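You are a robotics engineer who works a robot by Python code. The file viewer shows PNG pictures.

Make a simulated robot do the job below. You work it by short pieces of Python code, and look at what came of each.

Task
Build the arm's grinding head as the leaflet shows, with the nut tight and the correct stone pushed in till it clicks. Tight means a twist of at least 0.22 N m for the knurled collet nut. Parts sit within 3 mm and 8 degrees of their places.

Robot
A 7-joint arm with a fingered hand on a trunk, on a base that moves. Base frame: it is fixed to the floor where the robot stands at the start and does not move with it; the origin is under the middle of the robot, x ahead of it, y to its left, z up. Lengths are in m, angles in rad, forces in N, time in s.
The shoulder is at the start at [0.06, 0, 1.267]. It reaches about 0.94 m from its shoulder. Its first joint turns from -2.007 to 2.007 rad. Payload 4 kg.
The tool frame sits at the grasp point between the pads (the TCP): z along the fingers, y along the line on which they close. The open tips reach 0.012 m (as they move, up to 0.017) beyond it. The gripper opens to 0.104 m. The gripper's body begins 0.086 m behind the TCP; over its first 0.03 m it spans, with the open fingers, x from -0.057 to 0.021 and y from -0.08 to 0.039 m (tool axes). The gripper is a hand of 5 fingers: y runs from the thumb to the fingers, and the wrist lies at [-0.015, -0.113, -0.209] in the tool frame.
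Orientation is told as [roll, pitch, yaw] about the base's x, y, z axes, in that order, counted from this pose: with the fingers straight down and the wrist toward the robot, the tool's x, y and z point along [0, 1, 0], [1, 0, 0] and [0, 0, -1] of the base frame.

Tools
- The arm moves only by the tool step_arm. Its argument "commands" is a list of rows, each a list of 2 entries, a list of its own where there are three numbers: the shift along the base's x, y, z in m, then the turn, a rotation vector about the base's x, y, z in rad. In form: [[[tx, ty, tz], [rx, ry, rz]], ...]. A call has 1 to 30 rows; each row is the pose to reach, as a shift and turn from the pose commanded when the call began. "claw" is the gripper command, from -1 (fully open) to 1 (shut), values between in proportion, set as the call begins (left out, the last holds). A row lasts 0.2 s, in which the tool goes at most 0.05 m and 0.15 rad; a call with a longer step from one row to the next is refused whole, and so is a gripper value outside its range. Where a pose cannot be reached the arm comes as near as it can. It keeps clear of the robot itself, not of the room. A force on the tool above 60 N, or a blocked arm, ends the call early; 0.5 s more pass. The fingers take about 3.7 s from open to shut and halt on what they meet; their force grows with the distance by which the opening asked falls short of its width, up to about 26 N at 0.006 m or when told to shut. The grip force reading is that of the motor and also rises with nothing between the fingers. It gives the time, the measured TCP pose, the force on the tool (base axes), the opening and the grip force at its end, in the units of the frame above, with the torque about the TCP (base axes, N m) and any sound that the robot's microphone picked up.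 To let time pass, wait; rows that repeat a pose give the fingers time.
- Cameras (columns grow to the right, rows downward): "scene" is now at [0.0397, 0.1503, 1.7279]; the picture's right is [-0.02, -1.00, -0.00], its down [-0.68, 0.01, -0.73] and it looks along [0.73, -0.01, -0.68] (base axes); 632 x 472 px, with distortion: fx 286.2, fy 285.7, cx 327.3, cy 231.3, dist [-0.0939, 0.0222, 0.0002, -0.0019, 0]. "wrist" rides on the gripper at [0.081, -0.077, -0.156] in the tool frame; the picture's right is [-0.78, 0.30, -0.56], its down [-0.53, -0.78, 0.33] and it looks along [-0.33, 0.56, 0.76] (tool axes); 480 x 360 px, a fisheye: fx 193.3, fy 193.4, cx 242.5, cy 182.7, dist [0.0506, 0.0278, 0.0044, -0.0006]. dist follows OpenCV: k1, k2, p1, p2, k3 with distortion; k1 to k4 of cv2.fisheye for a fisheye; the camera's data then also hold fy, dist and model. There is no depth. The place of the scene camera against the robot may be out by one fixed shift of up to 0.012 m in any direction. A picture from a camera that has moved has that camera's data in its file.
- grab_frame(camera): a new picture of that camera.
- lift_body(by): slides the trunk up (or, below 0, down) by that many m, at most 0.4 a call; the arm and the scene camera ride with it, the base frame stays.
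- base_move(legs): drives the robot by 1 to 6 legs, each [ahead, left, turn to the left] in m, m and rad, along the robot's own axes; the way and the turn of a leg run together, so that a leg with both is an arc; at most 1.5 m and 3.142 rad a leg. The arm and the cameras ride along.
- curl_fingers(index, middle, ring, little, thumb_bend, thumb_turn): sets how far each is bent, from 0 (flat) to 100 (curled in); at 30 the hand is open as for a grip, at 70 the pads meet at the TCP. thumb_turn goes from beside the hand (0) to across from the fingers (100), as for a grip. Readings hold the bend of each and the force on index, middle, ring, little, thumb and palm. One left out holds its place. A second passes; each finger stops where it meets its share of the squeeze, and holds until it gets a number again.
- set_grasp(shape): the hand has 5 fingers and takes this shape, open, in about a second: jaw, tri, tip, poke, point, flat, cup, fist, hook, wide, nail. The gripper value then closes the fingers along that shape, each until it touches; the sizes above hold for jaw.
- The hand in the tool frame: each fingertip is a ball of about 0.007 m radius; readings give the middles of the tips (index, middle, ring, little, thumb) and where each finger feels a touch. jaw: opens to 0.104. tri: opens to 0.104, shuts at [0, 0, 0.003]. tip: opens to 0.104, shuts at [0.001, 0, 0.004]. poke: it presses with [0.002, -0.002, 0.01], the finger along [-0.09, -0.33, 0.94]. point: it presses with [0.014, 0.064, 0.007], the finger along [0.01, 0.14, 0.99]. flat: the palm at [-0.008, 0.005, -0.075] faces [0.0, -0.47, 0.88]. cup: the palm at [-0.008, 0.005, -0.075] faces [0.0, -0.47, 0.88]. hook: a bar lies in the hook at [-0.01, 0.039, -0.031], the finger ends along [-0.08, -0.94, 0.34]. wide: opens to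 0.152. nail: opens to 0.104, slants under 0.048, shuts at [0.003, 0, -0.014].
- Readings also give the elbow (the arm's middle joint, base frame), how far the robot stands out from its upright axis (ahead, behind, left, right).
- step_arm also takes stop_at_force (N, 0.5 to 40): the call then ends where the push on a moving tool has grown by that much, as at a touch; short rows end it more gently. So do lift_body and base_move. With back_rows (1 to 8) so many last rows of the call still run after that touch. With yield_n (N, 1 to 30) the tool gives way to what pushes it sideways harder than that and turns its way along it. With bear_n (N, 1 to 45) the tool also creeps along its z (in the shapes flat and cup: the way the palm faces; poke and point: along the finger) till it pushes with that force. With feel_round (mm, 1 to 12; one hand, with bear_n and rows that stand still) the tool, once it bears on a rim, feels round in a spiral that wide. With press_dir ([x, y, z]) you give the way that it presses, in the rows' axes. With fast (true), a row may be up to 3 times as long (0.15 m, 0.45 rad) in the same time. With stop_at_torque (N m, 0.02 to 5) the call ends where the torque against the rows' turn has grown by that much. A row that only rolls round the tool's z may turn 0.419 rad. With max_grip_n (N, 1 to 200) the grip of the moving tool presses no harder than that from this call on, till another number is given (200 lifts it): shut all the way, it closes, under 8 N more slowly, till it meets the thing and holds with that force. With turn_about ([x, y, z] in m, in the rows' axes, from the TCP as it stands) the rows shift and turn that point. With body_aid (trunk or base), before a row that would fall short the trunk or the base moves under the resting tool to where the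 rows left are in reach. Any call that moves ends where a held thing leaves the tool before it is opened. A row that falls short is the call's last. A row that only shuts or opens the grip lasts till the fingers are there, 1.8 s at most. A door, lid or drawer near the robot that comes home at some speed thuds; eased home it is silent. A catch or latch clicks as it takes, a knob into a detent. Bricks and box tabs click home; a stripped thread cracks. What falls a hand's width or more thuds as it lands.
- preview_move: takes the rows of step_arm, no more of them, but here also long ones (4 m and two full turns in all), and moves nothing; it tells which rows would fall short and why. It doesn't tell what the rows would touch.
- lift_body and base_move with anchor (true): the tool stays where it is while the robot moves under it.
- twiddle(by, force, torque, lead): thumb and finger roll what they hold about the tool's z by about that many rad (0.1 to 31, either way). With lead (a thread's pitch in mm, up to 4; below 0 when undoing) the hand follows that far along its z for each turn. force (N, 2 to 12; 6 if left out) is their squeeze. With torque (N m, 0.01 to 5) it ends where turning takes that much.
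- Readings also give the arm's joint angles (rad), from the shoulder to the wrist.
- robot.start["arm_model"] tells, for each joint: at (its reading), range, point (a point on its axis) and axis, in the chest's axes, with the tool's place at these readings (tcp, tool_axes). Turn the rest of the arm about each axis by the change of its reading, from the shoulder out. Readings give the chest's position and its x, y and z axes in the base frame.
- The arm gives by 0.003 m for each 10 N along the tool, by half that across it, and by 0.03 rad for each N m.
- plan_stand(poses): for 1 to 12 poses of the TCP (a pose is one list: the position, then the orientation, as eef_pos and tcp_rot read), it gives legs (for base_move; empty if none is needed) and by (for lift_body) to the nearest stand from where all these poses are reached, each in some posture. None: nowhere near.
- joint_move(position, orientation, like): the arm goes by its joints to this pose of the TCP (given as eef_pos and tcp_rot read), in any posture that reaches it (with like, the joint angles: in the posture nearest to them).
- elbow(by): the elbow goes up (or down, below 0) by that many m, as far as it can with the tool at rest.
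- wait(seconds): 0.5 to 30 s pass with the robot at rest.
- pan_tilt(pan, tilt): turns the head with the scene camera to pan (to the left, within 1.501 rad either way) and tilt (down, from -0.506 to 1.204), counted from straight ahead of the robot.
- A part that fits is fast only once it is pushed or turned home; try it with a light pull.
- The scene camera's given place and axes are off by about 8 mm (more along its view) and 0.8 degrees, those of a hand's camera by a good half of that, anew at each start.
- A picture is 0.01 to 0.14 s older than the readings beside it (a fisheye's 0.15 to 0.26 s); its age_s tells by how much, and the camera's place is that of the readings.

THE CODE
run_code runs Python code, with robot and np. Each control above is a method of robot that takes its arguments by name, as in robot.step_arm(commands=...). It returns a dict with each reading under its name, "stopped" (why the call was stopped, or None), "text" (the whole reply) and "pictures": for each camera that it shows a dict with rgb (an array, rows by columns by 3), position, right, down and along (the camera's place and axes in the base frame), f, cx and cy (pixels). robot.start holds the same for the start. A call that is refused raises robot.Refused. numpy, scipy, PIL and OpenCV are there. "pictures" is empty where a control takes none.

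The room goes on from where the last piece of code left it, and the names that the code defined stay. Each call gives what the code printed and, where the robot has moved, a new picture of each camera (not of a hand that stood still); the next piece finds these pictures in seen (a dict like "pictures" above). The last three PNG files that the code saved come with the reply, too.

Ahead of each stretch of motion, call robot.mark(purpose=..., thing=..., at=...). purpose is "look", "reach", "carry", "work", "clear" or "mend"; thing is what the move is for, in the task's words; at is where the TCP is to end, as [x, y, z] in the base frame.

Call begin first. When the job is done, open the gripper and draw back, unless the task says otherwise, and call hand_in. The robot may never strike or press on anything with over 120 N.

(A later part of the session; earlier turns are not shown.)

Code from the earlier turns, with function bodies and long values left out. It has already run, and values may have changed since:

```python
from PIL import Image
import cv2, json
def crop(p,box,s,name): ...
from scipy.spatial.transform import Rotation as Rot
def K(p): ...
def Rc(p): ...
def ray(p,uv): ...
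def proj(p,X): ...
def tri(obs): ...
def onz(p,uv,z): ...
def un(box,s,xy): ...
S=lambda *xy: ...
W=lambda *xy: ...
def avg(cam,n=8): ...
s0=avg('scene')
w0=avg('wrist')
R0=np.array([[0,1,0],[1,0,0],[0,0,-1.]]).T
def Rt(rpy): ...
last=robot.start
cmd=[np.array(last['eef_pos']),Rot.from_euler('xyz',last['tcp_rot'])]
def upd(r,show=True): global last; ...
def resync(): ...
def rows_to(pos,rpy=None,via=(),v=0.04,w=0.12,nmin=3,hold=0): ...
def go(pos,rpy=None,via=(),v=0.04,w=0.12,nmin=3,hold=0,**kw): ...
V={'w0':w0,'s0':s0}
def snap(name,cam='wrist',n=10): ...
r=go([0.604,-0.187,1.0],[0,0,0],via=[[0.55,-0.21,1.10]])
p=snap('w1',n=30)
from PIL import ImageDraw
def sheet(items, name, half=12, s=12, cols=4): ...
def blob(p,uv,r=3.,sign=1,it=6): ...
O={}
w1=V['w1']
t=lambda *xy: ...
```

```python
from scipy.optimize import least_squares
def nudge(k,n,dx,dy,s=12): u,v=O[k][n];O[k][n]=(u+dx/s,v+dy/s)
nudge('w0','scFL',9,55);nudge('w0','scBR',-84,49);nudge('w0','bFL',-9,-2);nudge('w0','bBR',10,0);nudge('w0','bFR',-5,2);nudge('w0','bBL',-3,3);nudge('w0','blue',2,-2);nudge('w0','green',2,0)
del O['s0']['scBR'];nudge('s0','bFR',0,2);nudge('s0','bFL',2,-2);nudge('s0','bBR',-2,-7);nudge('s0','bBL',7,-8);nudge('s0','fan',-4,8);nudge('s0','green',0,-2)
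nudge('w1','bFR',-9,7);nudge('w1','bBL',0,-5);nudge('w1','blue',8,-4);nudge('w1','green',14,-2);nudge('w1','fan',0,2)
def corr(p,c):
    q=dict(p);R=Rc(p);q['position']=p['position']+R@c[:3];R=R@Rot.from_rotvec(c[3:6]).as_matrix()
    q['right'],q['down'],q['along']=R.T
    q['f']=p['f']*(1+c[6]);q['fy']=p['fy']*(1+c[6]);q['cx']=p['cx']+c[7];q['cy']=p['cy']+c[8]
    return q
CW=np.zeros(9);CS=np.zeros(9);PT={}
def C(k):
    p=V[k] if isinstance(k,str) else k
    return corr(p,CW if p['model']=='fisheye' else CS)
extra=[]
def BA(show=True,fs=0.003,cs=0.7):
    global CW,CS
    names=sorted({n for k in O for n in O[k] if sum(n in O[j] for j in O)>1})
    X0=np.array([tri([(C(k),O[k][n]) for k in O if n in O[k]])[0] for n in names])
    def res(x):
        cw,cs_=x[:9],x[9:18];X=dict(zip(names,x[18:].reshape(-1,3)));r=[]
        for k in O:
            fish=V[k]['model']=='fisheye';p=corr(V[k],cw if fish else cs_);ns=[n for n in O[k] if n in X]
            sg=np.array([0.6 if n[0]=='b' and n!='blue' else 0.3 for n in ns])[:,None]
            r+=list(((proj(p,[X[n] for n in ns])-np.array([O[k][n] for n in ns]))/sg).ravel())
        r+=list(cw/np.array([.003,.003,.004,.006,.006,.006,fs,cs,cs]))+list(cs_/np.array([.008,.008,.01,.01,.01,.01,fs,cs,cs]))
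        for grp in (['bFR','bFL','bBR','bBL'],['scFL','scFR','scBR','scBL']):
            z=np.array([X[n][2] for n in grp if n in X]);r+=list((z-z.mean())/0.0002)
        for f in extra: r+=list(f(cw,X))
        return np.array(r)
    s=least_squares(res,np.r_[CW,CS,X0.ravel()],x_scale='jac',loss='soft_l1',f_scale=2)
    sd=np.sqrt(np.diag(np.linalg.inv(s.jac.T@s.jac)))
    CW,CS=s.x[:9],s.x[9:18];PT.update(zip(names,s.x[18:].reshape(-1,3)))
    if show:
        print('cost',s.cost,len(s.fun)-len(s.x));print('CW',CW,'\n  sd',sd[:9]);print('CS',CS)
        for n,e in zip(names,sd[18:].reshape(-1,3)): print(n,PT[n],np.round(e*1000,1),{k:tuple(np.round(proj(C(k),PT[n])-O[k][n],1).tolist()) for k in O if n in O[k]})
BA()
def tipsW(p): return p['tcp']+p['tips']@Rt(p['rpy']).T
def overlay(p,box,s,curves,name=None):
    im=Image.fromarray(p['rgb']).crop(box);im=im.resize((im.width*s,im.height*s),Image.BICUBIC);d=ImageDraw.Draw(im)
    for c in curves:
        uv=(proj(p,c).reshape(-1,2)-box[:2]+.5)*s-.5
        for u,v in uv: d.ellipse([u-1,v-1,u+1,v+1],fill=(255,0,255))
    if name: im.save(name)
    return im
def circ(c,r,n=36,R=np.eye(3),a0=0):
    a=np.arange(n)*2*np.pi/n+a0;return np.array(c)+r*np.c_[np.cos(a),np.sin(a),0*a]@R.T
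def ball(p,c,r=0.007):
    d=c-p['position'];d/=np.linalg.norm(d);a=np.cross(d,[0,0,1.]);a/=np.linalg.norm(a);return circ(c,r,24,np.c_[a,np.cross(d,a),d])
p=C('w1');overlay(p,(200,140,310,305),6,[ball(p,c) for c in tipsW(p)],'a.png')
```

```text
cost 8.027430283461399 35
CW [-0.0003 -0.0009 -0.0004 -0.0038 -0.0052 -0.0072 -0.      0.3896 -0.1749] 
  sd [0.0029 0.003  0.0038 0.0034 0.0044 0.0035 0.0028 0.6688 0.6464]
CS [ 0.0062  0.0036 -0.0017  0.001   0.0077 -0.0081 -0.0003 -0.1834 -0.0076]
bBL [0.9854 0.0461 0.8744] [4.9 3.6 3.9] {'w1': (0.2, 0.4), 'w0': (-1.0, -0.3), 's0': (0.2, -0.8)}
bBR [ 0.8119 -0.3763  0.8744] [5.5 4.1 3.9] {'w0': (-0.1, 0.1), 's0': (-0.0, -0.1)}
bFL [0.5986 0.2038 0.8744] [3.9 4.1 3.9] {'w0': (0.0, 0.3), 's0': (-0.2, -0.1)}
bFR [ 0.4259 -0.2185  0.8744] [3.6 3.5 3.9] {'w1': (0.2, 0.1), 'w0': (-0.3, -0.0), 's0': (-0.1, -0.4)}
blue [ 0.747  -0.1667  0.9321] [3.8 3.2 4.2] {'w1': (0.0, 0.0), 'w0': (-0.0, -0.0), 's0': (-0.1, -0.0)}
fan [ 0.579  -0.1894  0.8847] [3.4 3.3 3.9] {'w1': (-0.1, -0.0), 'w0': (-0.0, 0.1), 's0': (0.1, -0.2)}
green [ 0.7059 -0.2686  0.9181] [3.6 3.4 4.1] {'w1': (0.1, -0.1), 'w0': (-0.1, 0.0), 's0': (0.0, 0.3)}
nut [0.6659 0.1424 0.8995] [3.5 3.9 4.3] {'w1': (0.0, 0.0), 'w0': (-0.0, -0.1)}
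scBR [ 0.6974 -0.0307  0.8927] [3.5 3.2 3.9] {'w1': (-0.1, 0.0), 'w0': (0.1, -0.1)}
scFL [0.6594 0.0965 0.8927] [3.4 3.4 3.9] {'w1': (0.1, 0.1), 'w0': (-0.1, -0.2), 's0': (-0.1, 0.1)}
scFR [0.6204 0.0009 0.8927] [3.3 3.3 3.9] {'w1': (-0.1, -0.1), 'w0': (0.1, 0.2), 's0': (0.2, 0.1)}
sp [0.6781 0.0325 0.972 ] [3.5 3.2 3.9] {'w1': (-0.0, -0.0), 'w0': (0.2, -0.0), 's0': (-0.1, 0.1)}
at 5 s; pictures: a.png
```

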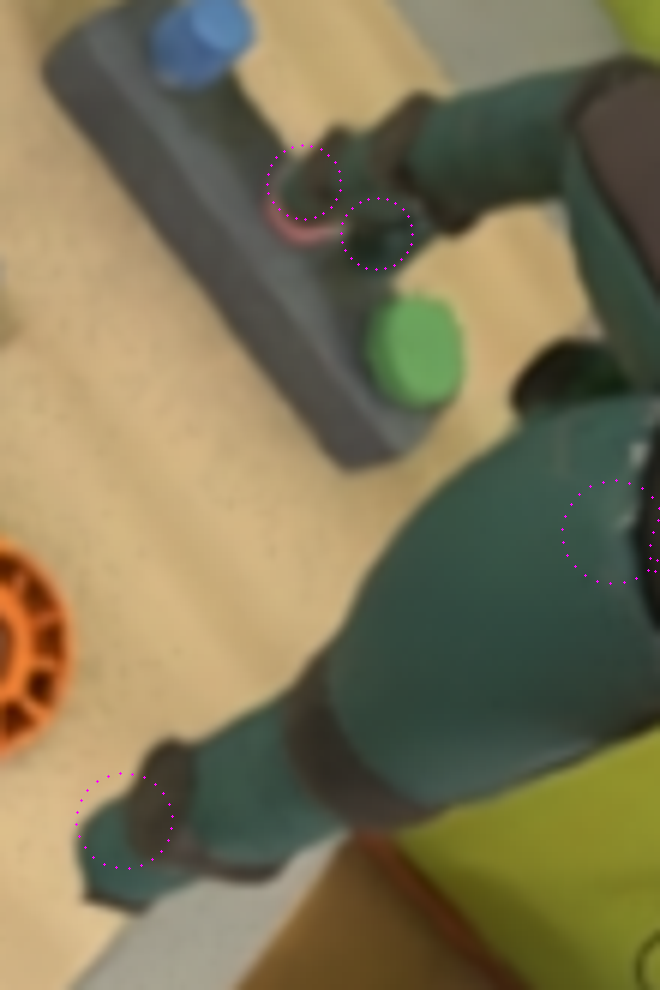

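```python
def rect(p,c,half=0.03,n=600,ex=(0,-1,0),ey=(1,0,0),grid=0.005):
    # picture right = ex, picture up = ey
    g=(np.arange(n)+.5)/n*2*half-half;a,b=np.meshgrid(g,-g)
    X=np.array(c)+a[...,None]*np.array(ex)+b[...,None]*np.array(ey)
    uv=proj(p,X.reshape(-1,3)).reshape(n,n,2).astype(np.float32)
    im=Image.fromarray(cv2.remap(p['rgb'],uv[...,0],uv[...,1],cv2.INTER_CUBIC));d=ImageDraw.Draw(im)
    if grid:
        m=int(half/grid)
        for i in range(-m,m+1):
            for j in range(-m,m+1):
                u,v=n/2+i*grid/half*n/2,n/2+j*grid/half*n/2;r=2 if i==j==0 else 1;d.ellipse([u-r,v-r,u+r,v+r],fill=(0,255,255))
    return im
def samp(p,X):
    uv=proj(p,X.reshape(-1,3)).reshape(-1,2)
    from scipy.ndimage import map_coordinates
    return np.stack([map_coordinates(p['rgb'][...,k].astype(float),[uv[:,1],uv[:,0]],order=3,mode='nearest') for k in range(3)],-1).reshape(*X.shape[:-1],3)
def harm(p,c,rs,m,ch=0):
    a=np.arange(360)*np.pi/180;out=[]
    for r in rs:
        g=samp(p,circ(c,r,360));g=g[:,0]-(g[:,2] if ch else 0);F=(g*np.exp(1j*m*a)).mean();out.append((r,round(abs(F),1),round(np.degrees(np.angle(F))/m,1)))
    return out
rect(C('w1'),PT['fan'],0.032,800).save('a.png')
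print(harm(C('w1'),PT['fan'],[0.009,0.01,0.011],6,1));print(harm(C('w1'),PT['fan'],[0.017,0.019,0.02],12))
d=PT['scFL']-PT['scFR'];print(np.degrees(np.arctan2(d[1],d[0]))-90,np.linalg.norm(d));d=PT['scBR']-PT['scFR'];print(np.degrees(np.arctan2(d[1],d[0])),np.linalg.norm(d))
def side(p,c,half=0.03,n=600,grid=0.005):
    d=np.array(c)-p['position'];d[2]=0;d/=np.linalg.norm(d);print('view azimuth',np.degrees(np.arctan2(d[1],d[0])))
    return rect(p,c,half,n,(d[1],-d[0],0),(0,0,1),grid)
side(C('w1'),PT['sp']-[0,0,0.02],0.04,800).save('b.png')
```

```text
[(0.009, np.float64(2.4), np.float64(-19.1)), (0.01, np.float64(3.6), np.float64(-19.1)), (0.011, np.float64(4.3), np.float64(-19.1))]
[(0.017, np.float64(7.7), np.float64(12.5)), (0.019, np.float64(19.5), np.float64(12.7)), (0.02, np.float64(22.8), np.float64(12.7))]
-22.209678331787927 0.10329751076610853
-22.278069616726444 0.08324247962496427
view azimuth 42.51832311683659
at 5 s; pictures: a.png, b.png
```

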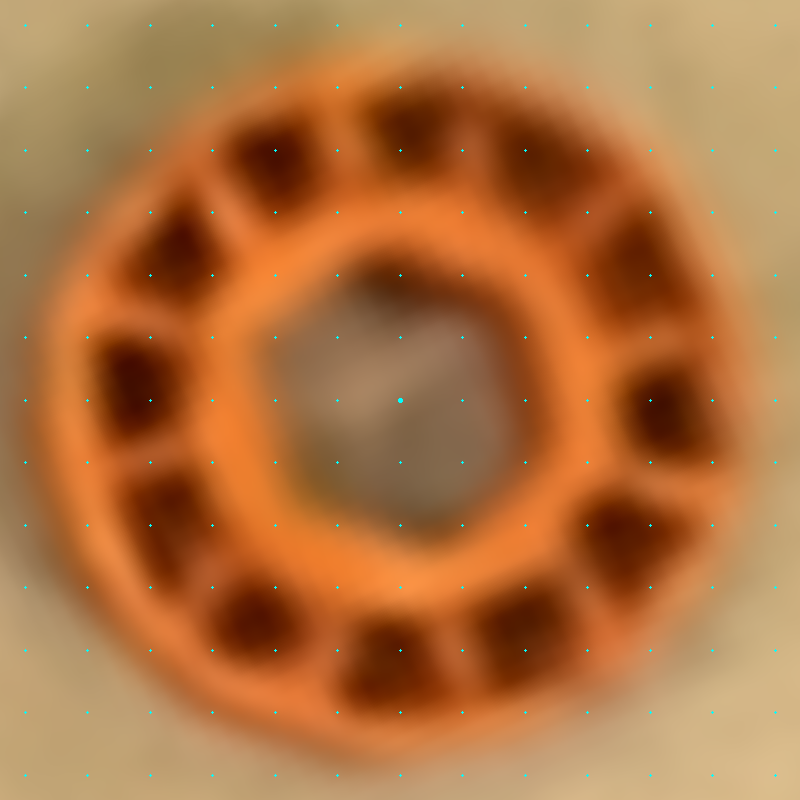

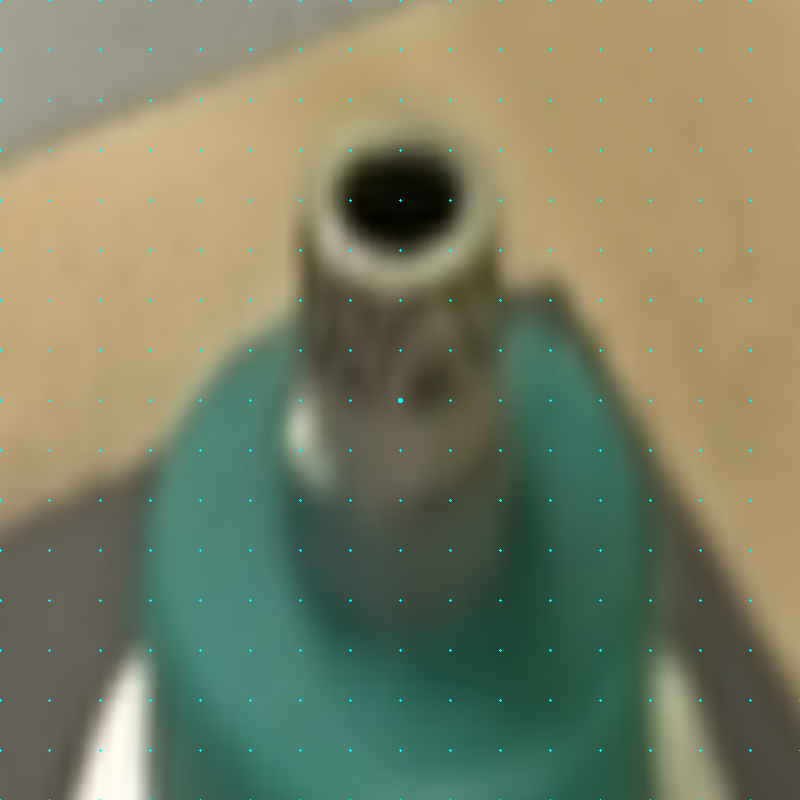

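```python
claw=lambda g:float(np.clip(1-2*g/0.104,-1,1))
print(robot.preview_move(commands=rows_to([0.579,-0.189,0.93],[0,0,0.8]))['text'])
r=go([0.579,-0.189,0.93],[0,0,0.8],claw=claw(0.076),hold=1)
print(r['text'])
p=snap('w2',n=20);crop(p,(0,0,480,360),3,'a.png')
def vis(k,names):
    out=[]
    for n in names:
        uv=proj(C(k),PT[n])
        if 3<uv[0]<477 and 3<uv[1]<357: out.append((V[k],uv,n))
    return out
sheet(vis('w2',PT),'b.png')
```

```text
every row is in reach
fingertips at the last pose, as now bent (base frame): [[0.612, -0.142, 0.928], [0.626, -0.153, 0.927], [0.591, -0.213, 0.985], [0.599, -0.22, 0.991], [0.537, -0.232, 0.928]]
{'stopped': None, 'clock': 7.3, 'eef_pos': [0.5781, -0.19, 0.932], 'tcp_rot': [0.002, 0.0, 0.799], 'wrist_force': [0.0, 0.7, -0.9], 'wrist_torque': [0.02, 0.03, 0.01], 'finger_gap': 0.0755, 'grasp_force': 0.0, 'finger forces': [0.1, 0.0, 0.0, 0.1, 0.0, 0.0]}
clock: 7.3
eef_pos: [0.5781, -0.19, 0.932]
tcp_rot: [0.002, 0.0, 0.799]
wrist_force: [0.0, 0.7, -0.9]
wrist_torque: [0.02, 0.03, 0.01]
finger_gap: 0.0755
grasp_force: 0.0
shape: tri
bend: [41.0, 41.0, 95.0, 96.0, 42.0, 99.0]
finger forces: [0.1, 0.0, 0.0, 0.1, 0.0, 0.0]
fingertips: [[0.0092, 0.0457, 0.0041], [-0.0089, 0.045, 0.004], [-0.0254, -0.0073, -0.055], [-0.0369, -0.0081, -0.0613], [0.0, -0.0458, 0.0033]]
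joint angles: [0.932, 1.23, 0.597, 1.363, 0.157, 0.581, -1.649]
elbow: [0.259, -0.265, 1.3855]
joints allow a turn about the tool's z of: [6.283, -2.094]
trunk travel left (down, up): [-0.847, 0.143]
robot x, y, heading: [-0.0008, -0.0005, -0.003]
stands out: [0.641, 0.276, 0.276, 0.347]
chest position: [0.0018, -0.0013, 1.2677]
chest axes: [[1.0, 0.0, -0.0016], [0.0, 1.0, 0.0007], [0.0016, -0.0007, 1.0]]
head pan, tilt: [-0.016, 0.752]
at 7 s; pictures: scene, wrist, a.png, b.png
```

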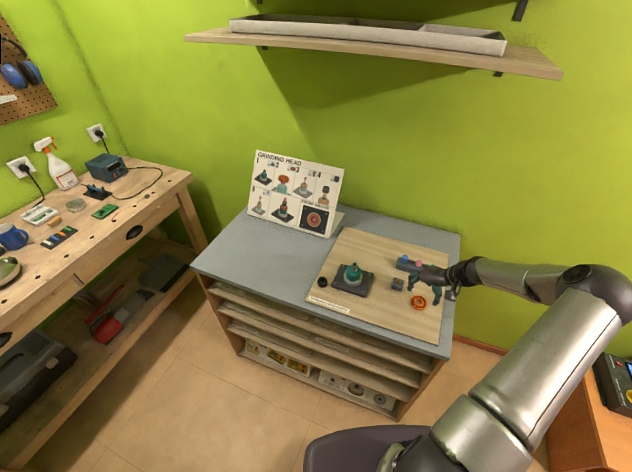

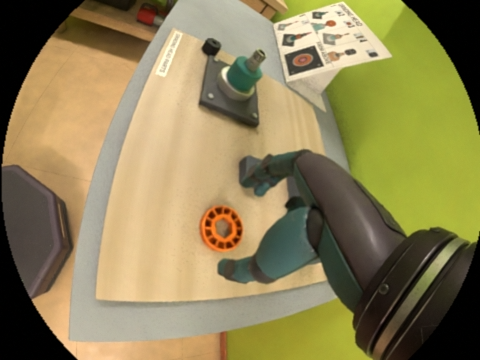

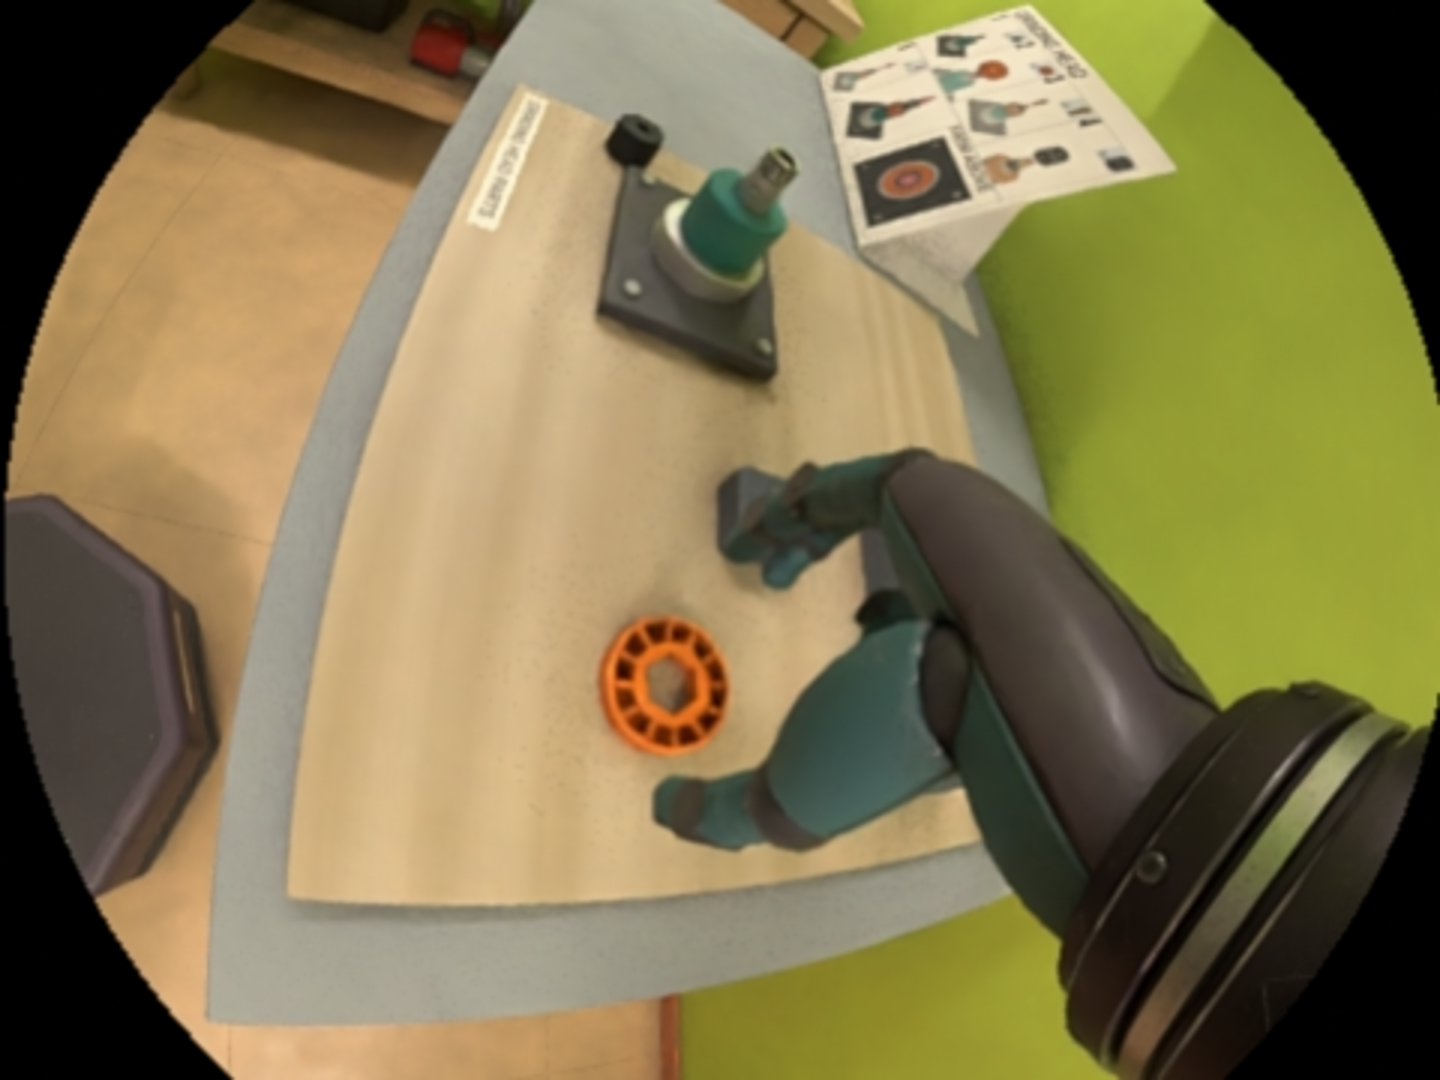

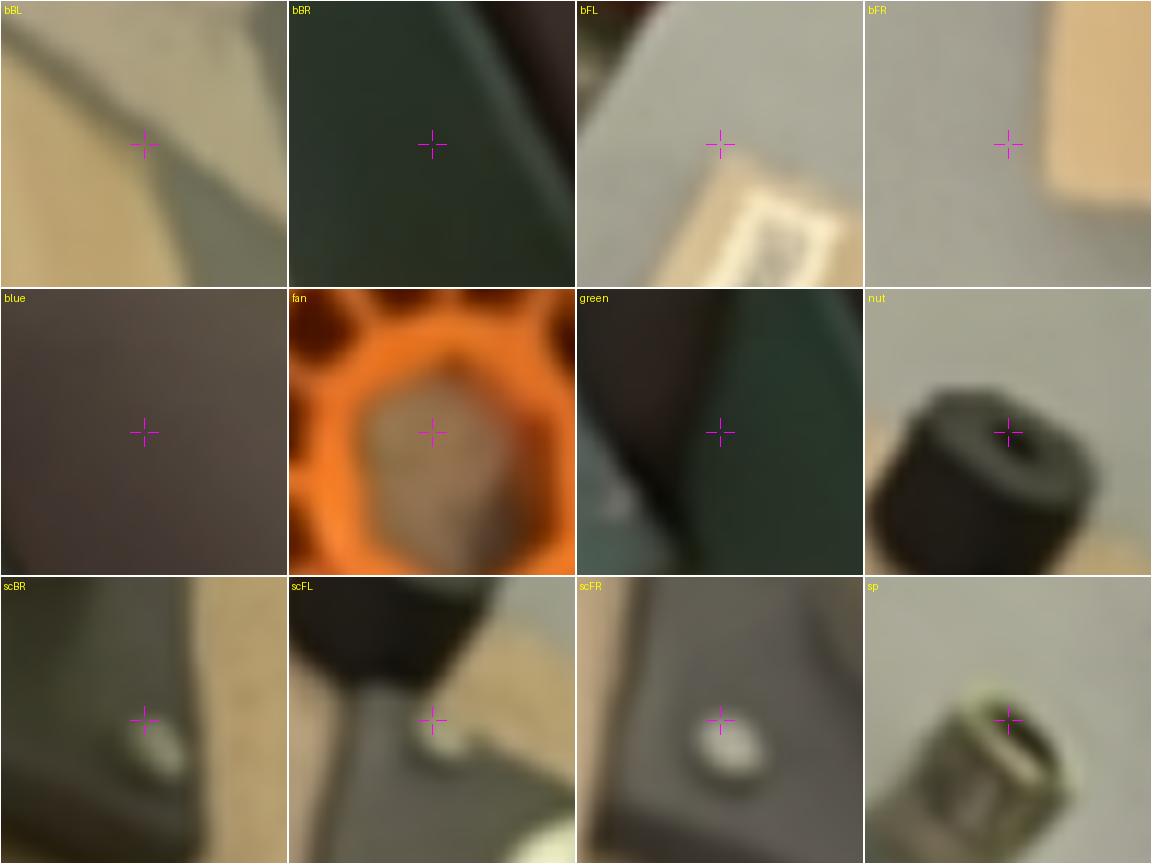

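```python
def addobs(k,d,s=12):
    O.setdefault(k,{})
    for n,(dx,dy) in d.items(): O[k][n]=tuple(proj(C(k),PT[n])+np.array([dx,dy])/s)
addobs('w2',{'bBL':(5,22),'bFL':(6,3),'bFR':(32,55),'fan':(27,45),'nut':(4,11),'scBR':(15,26),'scFL':(10,18),'scFR':(10,25),'sp':(10,15)})
O['w2']['scFR']=blob(V['w2'],O['w2']['scFR'],4)
BA()
rect(C('w2'),PT['fan'],0.032,800).save('a.png')
print(harm(C('w2'),PT['fan'],[0.009,0.01,0.011],6,1));print(harm(C('w2'),PT['fan'],[0.017,0.019,0.02],12))
side(C('w2'),PT['sp']-[0,0,0.02],0.04,800).save('b.png')
t=lambda *xy:un((0,0),3,xy);ts=lambda *xy:un((235,140),8,xy)
LF={n:tri([(C('w2'),t(*a)),(C('s0'),ts(*b))]) for n,a,b in [('TL',(1031,4),(170,72)),('TR',(1178,171),(877,233)),('BL',(819,72),(98,590)),('BR',(860,247),(752,792))]}
print(LF)
def leaf(p,name,n=1100):
    L={k:v[0] for k,v in LF.items()};c=sum(L.values())/4;ex=L['TR']-L['TL']+L['BR']-L['BL'];ey=L['TR']+L['TL']-L['BR']-L['BL']
    im=rect(p,c,0.22,n,ex/np.linalg.norm(ex),ey/np.linalg.norm(ey),0);im.crop((0,int(n*.17),n,int(n*.83))).save(name)
leaf(C('w2'),'c.png')
```

```text
cost 15.354851128939291 53
CW [ 0.0016 -0.0033  0.0034 -0.0013 -0.0059 -0.0083  0.0011 -0.1462 -0.3339] 
  sd [0.0022 0.0015 0.003  0.003  0.0031 0.0021 0.0026 0.6175 0.628 ]
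CS [ 0.0086  0.0027  0.0034  0.0025  0.0074 -0.0098  0.0002 -0.2172  0.004 ]
bBL [0.9897 0.0437 0.8743] [3.1 1.8 4. ] {'w1': (0.2, 0.5), 'w0': (-1.0, -0.1), 's0': (0.3, -0.8), 'w2': (0.2, -0.4)}
bBR [ 0.8176 -0.3781  0.8743] [3.1 2.1 4. ] {'w0': (-0.1, 0.2), 's0': (-0.0, -0.2)}
bFL [0.6033 0.202  0.8743] [1.7 2.4 4. ] {'w0': (-0.1, 0.1), 's0': (-0.5, -0.2), 'w2': (-0.1, 0.7)}
bFR [ 0.4318 -0.2208  0.8742] [0.9 0.7 4. ] {'w1': (0.5, 0.1), 'w0': (-0.1, -0.2), 's0': (-0.1, -0.5), 'w2': (-0.3, -0.1)}
blue [ 0.7519 -0.1684  0.9318] [2.  0.9 4.3] {'w1': (0.1, 0.0), 'w0': (-0.1, 0.0), 's0': (-0.1, -0.0)}
fan [ 0.5846 -0.1916  0.8842] [0.7 0.6 3.9] {'w1': (0.3, -0.1), 'w0': (0.1, 0.1), 's0': (0.2, -0.2), 'w2': (-0.4, -0.2)}
green [ 0.7112 -0.2703  0.9177] [1.4 1.1 4.1] {'w1': (0.2, -0.1), 'w0': (-0.2, 0.1), 's0': (-0.0, 0.3)}
nut [0.6696 0.1391 0.9002] [1.5 2.2 4.1] {'w1': (-0.2, 0.1), 'w0': (-0.0, -0.1), 'w2': (0.2, 0.2)}
scBR [ 0.7021 -0.0329  0.8928] [0.9 1.  3.9] {'w1': (0.1, 0.0), 'w0': (0.2, -0.1), 'w2': (-0.1, -0.1)}
scFL [0.6639 0.0938 0.8928] [1.1 1.5 3.9] {'w1': (0.1, 0.0), 'w0': (-0.0, -0.2), 's0': (-0.1, 0.1), 'w2': (-0.1, 0.0)}
scFR [ 0.625  -0.0014  0.8928] [0.8 1.1 3.9] {'w1': (-0.2, -0.1), 'w0': (0.0, 0.1), 's0': (0.2, 0.1), 'w2': (0.1, 0.1)}
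sp [0.6817 0.0301 0.9723] [1.3 1.3 3.9] {'w1': (-0.3, -0.0), 'w0': (0.1, -0.1), 's0': (0.0, 0.2), 'w2': (0.3, 0.2)}
[(0.009, np.float64(2.0), np.float64(-16.7)), (0.01, np.float64(3.4), np.float64(-17.0)), (0.011, np.float64(4.7), np.float64(-17.2))]
[(0.017, np.float64(8.1), np.float64(13.8)), (0.019, np.float64(18.8), np.float64(13.6)), (0.02, np.float64(22.1), np.float64(13.5))]
view azimuth 45.698027970647026
{'TL': (array([1.2138, 0.4348, 1.1333]), [array([0.1, 0. ]), array([-0.1,  0.1])]), 'TR': (array([1.0475, 0.0519, 1.1289]), [array([0.1, 0.1]), array([-0.1,  0.1])]), 'BL': (array([1.0738, 0.4924, 0.8747]), [array([ 0.3, -0. ]), array([-0.1,  0.2])]), 'BR': (array([0.9086, 0.113 , 0.8726]), [array([-0.1, -0. ]), array([ 0. , -0.1])])}
at 7 s; pictures: a.png, b.png, c.png
```

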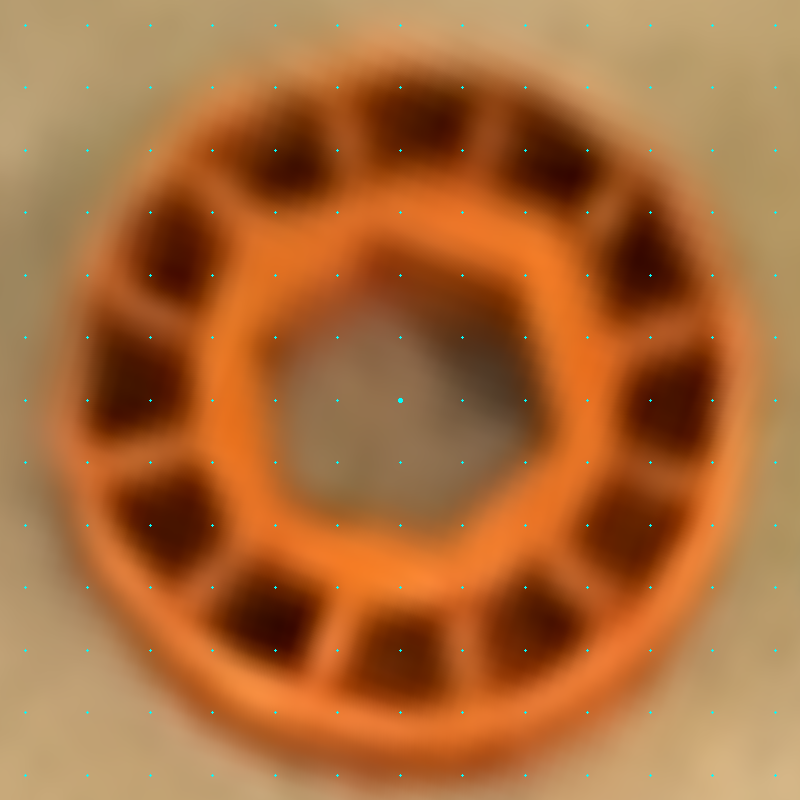

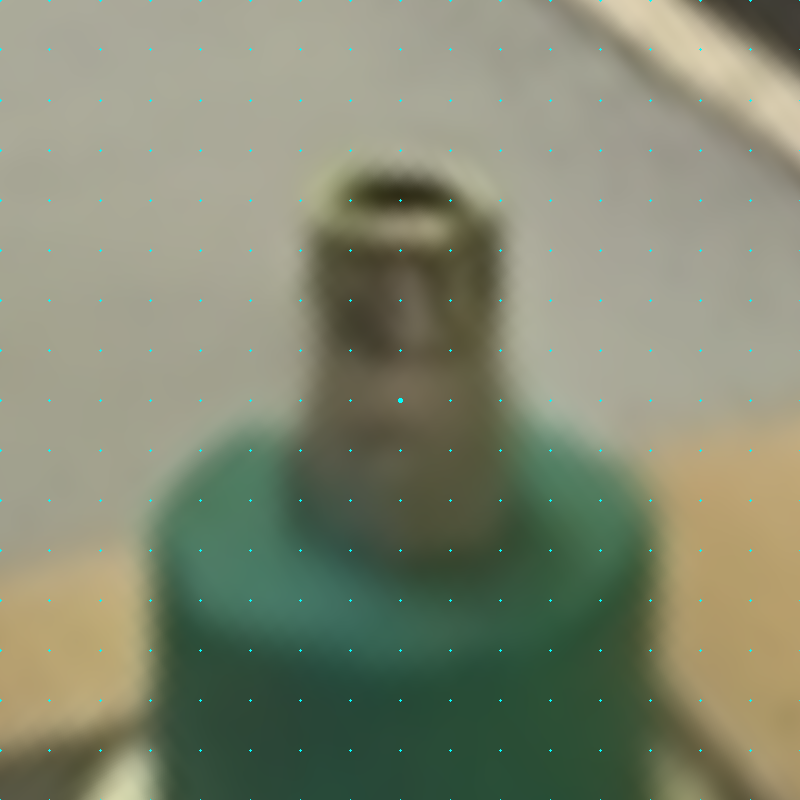

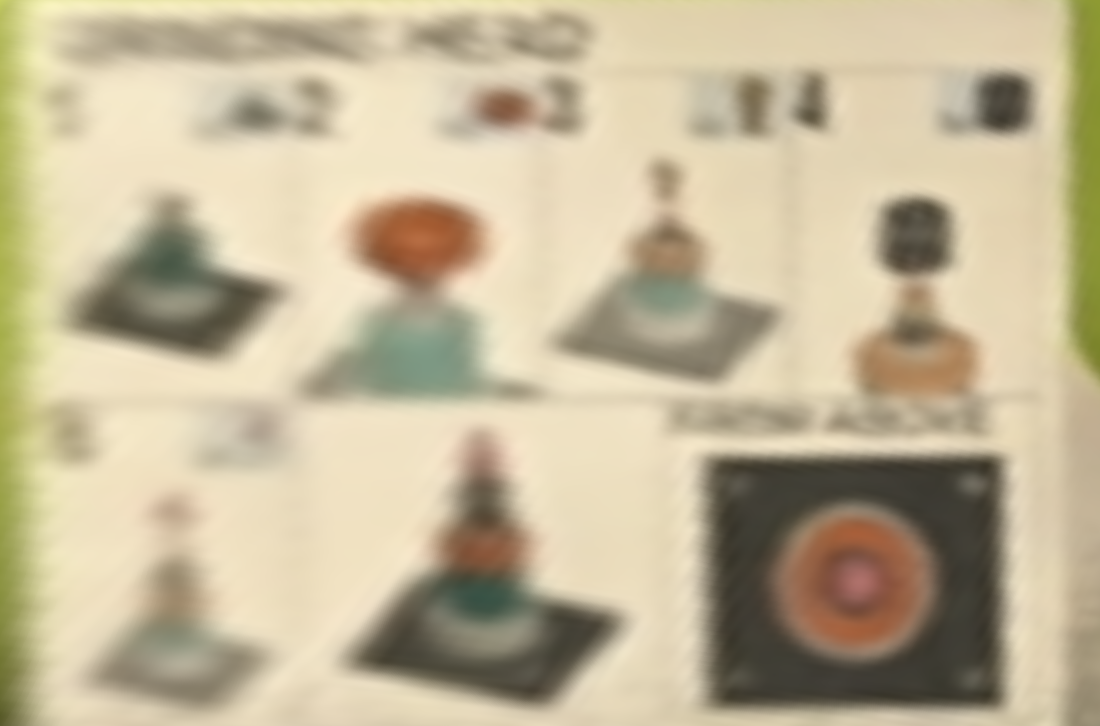

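```python
p=C('w2');overlay(p,(190,150,300,295),7,[ball(p,c) for c in tipsW(p)[[0,1,4]]]+[circ(PT['fan'],0.0275,60),circ(PT['fan']-[0,0,0.01],0.0275,60)],'a.png')
s2=snap('s2','scene',4);p=C('s2');overlay(p,(385,250,465,320),12,[ball(p,c) for c in tipsW(p)[[0,1,4]]],'b.png')
```

```text
at 7 s; pictures: a.png, b.png
```

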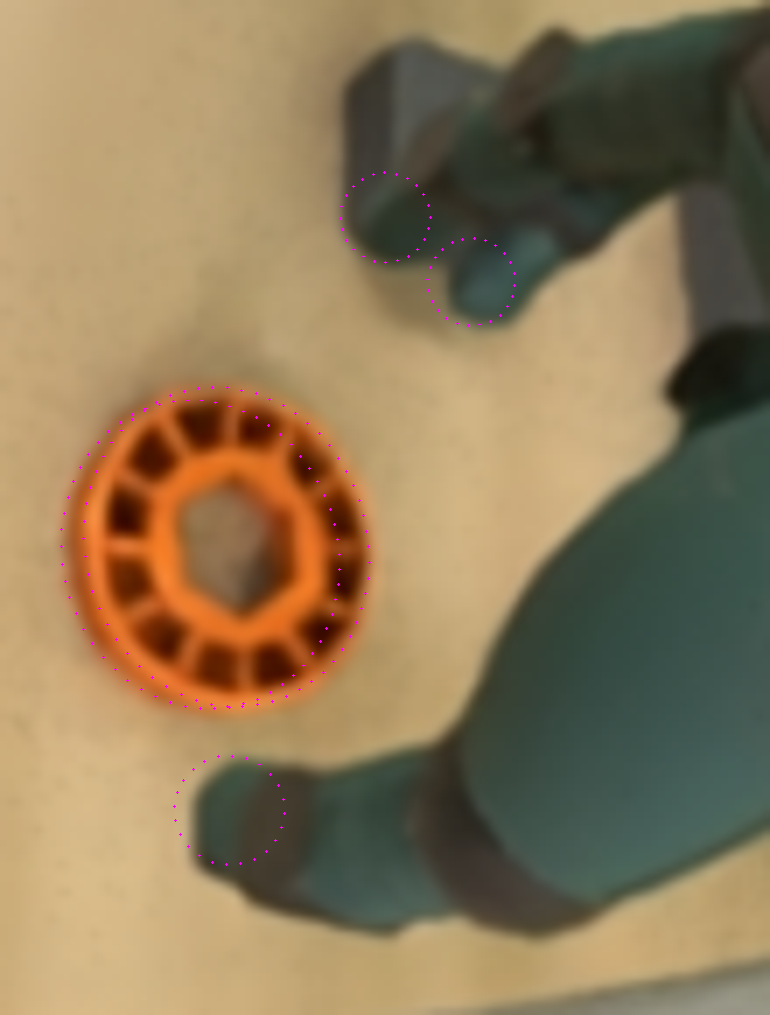

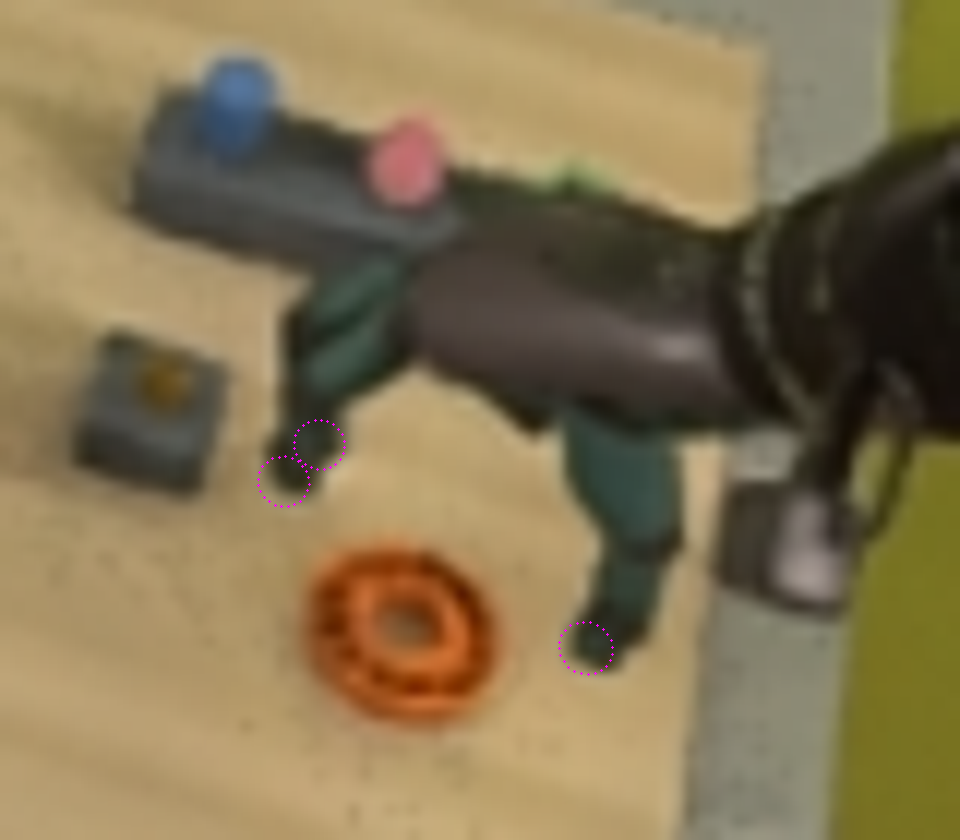

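```python
def off(): return np.array(last['eef_pos'])-cmd[0]
def down(pos,z_end,rpy=None,via=(),step=0.001,F=2.5,v=0.012,**kw):
    rows=rows_to(pos,rpy,via,v=v) if np.linalg.norm(np.array(pos)-cmd[0])>1e-4 or rpy is not None else [[[0,0,0],[0,0,0]]]
    l=rows[-1];n=int(np.ceil((pos[2]-z_end)/step-1e-6))
    for i in range(1,n+1): rows.append([[l[0][0],l[0][1],l[0][2]-(pos[2]-z_end)*i/n],l[1]])
    r=upd(robot.step_arm(commands=rows,stop_at_force=F,**kw))
    if r['stopped']: resync()
    else:
        cmd[0]=np.array([pos[0],pos[1],z_end])
        if rpy is not None: cmd[1]=Rot.from_euler('xyz',rpy)
    return r
o=off();tg=np.array([0.5848,-0.1918,0.890])-o
robot.mark(purpose='reach',thing='orange fan',at=[0.585,-0.192,0.884])
r=down(tg,0.880-o[2],via=[[tg[0],tg[1],0.915]])
print(r['text'])
```

```text
{'stopped': "stopped in row 16: the force on the tool changed by as much as was asked; the commanded pose now lies on the row's line, as far along as the tool got", 'clock': 11.7, 'eef_pos': [0.5853, -0.1908, 0.8815], 'tcp_rot': [0.002, -0.002, 0.797], 'wrist_force': [0.3, 0.3, 1.0], 'wrist_torque': [0.01, -0.01, 0.0], 'finger_gap': 0.0751, 'grasp_force': 0.0, 'finger forces': [0.0, 0.5, 0.0, 0.0, 0.0, 0.0]}
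clock: 11.7
eef_pos: [0.5853, -0.1908, 0.8815]
tcp_rot: [0.002, -0.002, 0.797]
wrist_force: [0.3, 0.3, 1.0]
wrist_torque: [0.01, -0.01, 0.0]
finger_gap: 0.0751
grasp_force: 0.0
shape: tri
bend: [41.0, 41.0, 95.0, 96.0, 42.0, 99.0]
finger forces: [0.0, 0.5, 0.0, 0.0, 0.0, 0.0]
fingertips: [[0.0092, 0.0457, 0.0041], [-0.0089, 0.045, 0.004], [-0.0254, -0.0073, -0.055], [-0.0369, -0.0081, -0.0613], [0.0, -0.0458, 0.0033]]
touch: [-, [-0.0127, 0.0455, 0.0118], -, -, -]
joint angles: [0.911, 1.356, 0.59, 1.271, 0.14, 0.559, -1.686]
elbow: [0.2674, -0.2663, 1.3411]
joints allow a turn about the tool's z of: [6.283, -1.92]
trunk travel left (down, up): [-0.847, 0.143]
robot x, y, heading: [-0.0008, -0.0005, -0.003]
stands out: [0.648, 0.276, 0.276, 0.348]
chest position: [0.0018, -0.0013, 1.2677]
chest axes: [[1.0, 0.0, -0.0016], [0.0, 1.0, 0.0007], [0.0016, -0.0007, 1.0]]
head pan, tilt: [-0.016, 0.752]
stopped in row 16: the force on the tool changed by as much as was asked; the commanded pose now lies on the row's line, as far along as the tool got
at 12 s; pictures: scene, wrist
```

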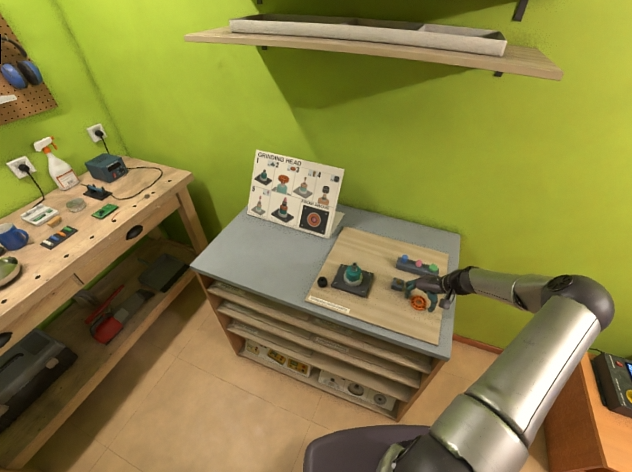

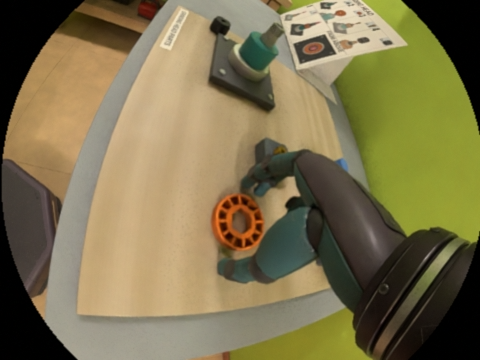

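```python
snap('w3',n=12)
extra.append(lambda cw,X:[(X['bFR'][2]-0.8702)/0.0007])
BA(False)
sheet(vis('w3',['bBL','bFL','bFR','fan','nut','scBR','scFR','sp']),'b.png')
robot.mark(purpose='reach',thing='orange fan',at=[0.585,-0.191,0.882])
r=upd(robot.step_arm(commands=[[[0,0,0],[0,0,0]]],claw=1,max_grip_n=14))
print(r['text'])
p=snap('w4',n=12);crop(p,(190,150,300,295),7,'a.png')
```

```text
{'stopped': None, 'clock': 13.8, 'eef_pos': [0.5854, -0.1906, 0.8817], 'tcp_rot': [0.002, 0.0, 0.797], 'wrist_force': [-0.4, 1.0, 0.1], 'wrist_torque': [0.0, -0.01, 0.0], 'finger_gap': 0.0474, 'grasp_force': 14.3, 'finger forces': [7.3, 6.1, 0.0, 0.0, 13.1, 0.0]}
clock: 13.8
eef_pos: [0.5854, -0.1906, 0.8817]
tcp_rot: [0.002, 0.0, 0.797]
wrist_force: [-0.4, 1.0, 0.1]
mean force: [-0.01, 0.02, 0.42]
wrist_torque: [0.0, -0.01, 0.0]
finger_gap: 0.0474
grasp_force: 14.3
shape: tri
bend: [51.0, 52.0, 99.0, 100.0, 52.0, 100.0]
finger forces: [7.3, 6.1, 0.0, 0.0, 13.1, 0.0]
fingertips: [[0.0092, 0.0312, 0.0043], [-0.0087, 0.0318, 0.0035], [-0.0259, -0.0073, -0.061], [-0.0359, -0.0066, -0.0672], [0.0005, -0.0324, 0.0028]]
touch: [[0.0082, 0.0265, 0.004], [-0.0083, 0.027, 0.0044], -, -, [0.0001, -0.027, 0.0029]]
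joint angles: [0.909, 1.356, 0.588, 1.271, 0.14, 0.559, -1.684]
elbow: [0.2674, -0.2663, 1.3411]
joints allow a turn about the tool's z of: [6.283, -1.92]
trunk travel left (down, up): [-0.847, 0.143]
robot x, y, heading: [-0.0008, -0.0005, -0.003]
stands out: [0.646, 0.276, 0.276, 0.348]
chest position: [0.0018, -0.0013, 1.2677]
chest axes: [[1.0, 0.0, -0.0016], [0.0, 1.0, 0.0007], [0.0016, -0.0007, 1.0]]
head pan, tilt: [-0.016, 0.752]
at 14 s; pictures: scene, wrist, b.png, a.png
```

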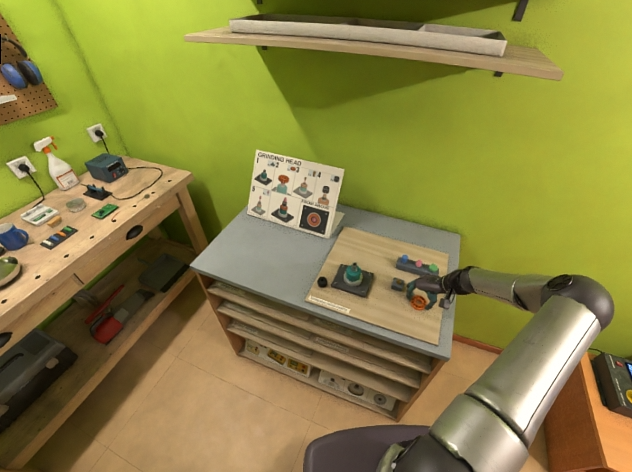

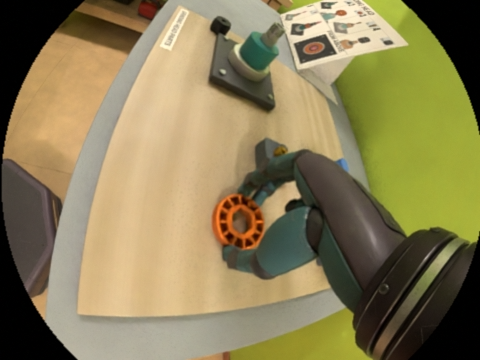

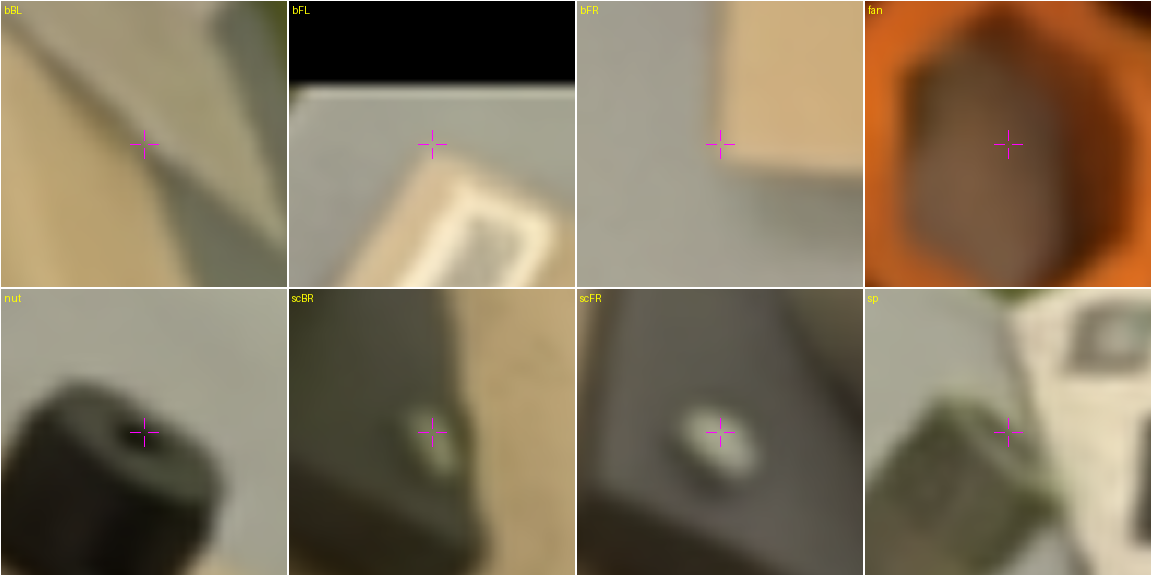

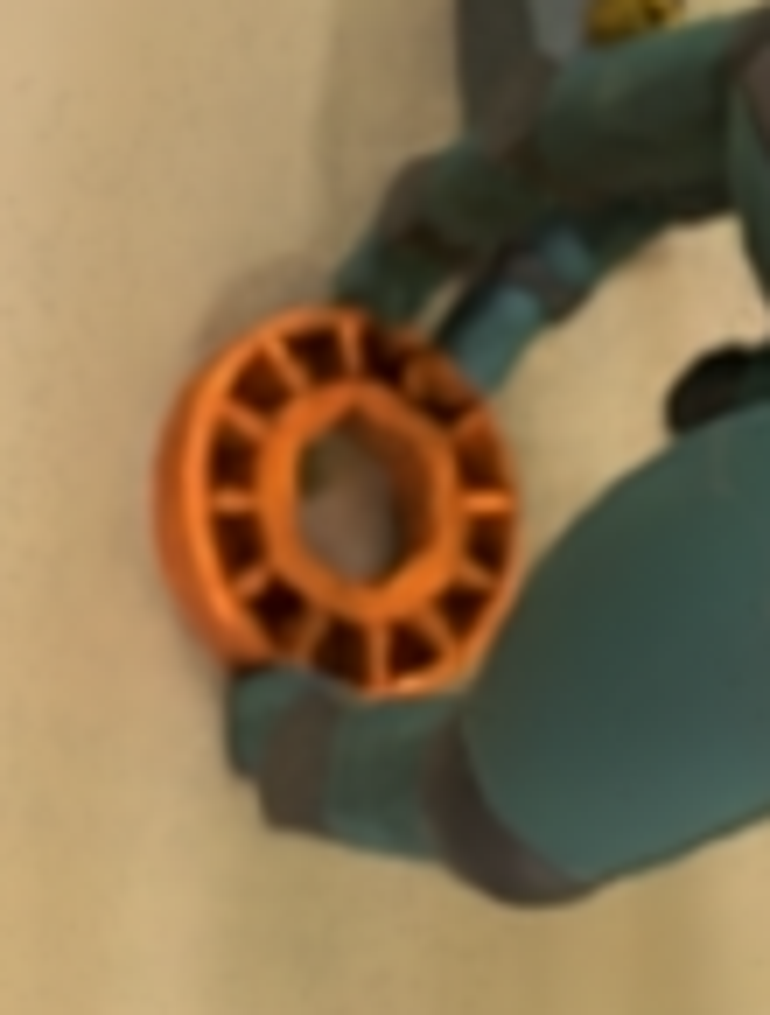

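```python
addobs('w3',{'bBL':(-3,12),'bFL':(0,0),'bFR':(0,22),'nut':(-5,4),'scBR':(0,8),'scFR':(0,9)})
O['w3']['scFR']=blob(V['w3'],O['w3']['scFR'],4.5)
resync()
robot.mark(purpose='carry',thing='orange fan',at=[0.682,0.030,0.945])
r=go([0.676,-0.016,1.003],[0,0,0.705],via=[[0.5854,-0.1906,0.96],[0.62,-0.12,1.01]],v=0.035,hold=1)
print(r['text'])
p=snap('w5',n=25);crop(p,(0,0,480,360),3,'a.png')
BA(False)
sheet(vis('w5',['bBL','bFL','bFR','nut','scBR','scFR','scFL','sp']),'b.png')
side(C('w5'),PT['sp']-[0,0,0.03],0.045,900).save('c.png')
```

```text
{'stopped': None, 'clock': 16.7, 'eef_pos': [0.6728, -0.0145, 1.0023], 'tcp_rot': [-0.002, -0.005, 0.706], 'wrist_force': [0.6, 0.6, -0.8], 'wrist_torque': [0.01, -0.03, 0.01], 'finger_gap': 0.0472, 'grasp_force': 13.8, 'finger forces': [7.2, 6.2, 0.0, 0.0, 13.5, 0.0]}
clock: 16.7
eef_pos: [0.6728, -0.0145, 1.0023]
tcp_rot: [-0.002, -0.005, 0.706]
wrist_force: [0.6, 0.6, -0.8]
wrist_torque: [0.01, -0.03, 0.01]
finger_gap: 0.0472
grasp_force: 13.8
shape: tri
bend: [51.0, 52.0, 100.0, 100.0, 52.0, 100.0]
finger forces: [7.2, 6.2, 0.0, 0.0, 13.5, 0.0]
fingertips: [[0.009, 0.0326, 0.004], [-0.0087, 0.0318, 0.0035], [-0.0246, -0.0046, -0.0648], [-0.0376, -0.0051, -0.0711], [-0.0004, -0.0323, 0.0033]]
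touch: [[0.008, 0.0266, 0.0045], [-0.008, 0.0267, 0.0035], -, -, [0.0001, -0.0267, 0.0028]]
joint angles: [0.508, 1.07, 0.527, 1.353, 0.211, 0.424, -1.204]
elbow: [0.3286, -0.1482, 1.433]
joints allow a turn about the tool's z of: [3.142, -1.396]
trunk travel left (down, up): [-0.847, 0.143]
robot x, y, heading: [-0.0008, -0.0005, -0.003]
stands out: [0.735, 0.276, 0.276, 0.276]
chest position: [0.0023, -0.0004, 1.2677]
chest axes: [[1.0, 0.0, -0.002], [0.0, 1.0, 0.0], [0.002, 0.0, 1.0]]
head pan, tilt: [-0.016, 0.752]
view azimuth 15.435237093649889
at 17 s; pictures: scene, wrist, a.png, b.png, c.png
```

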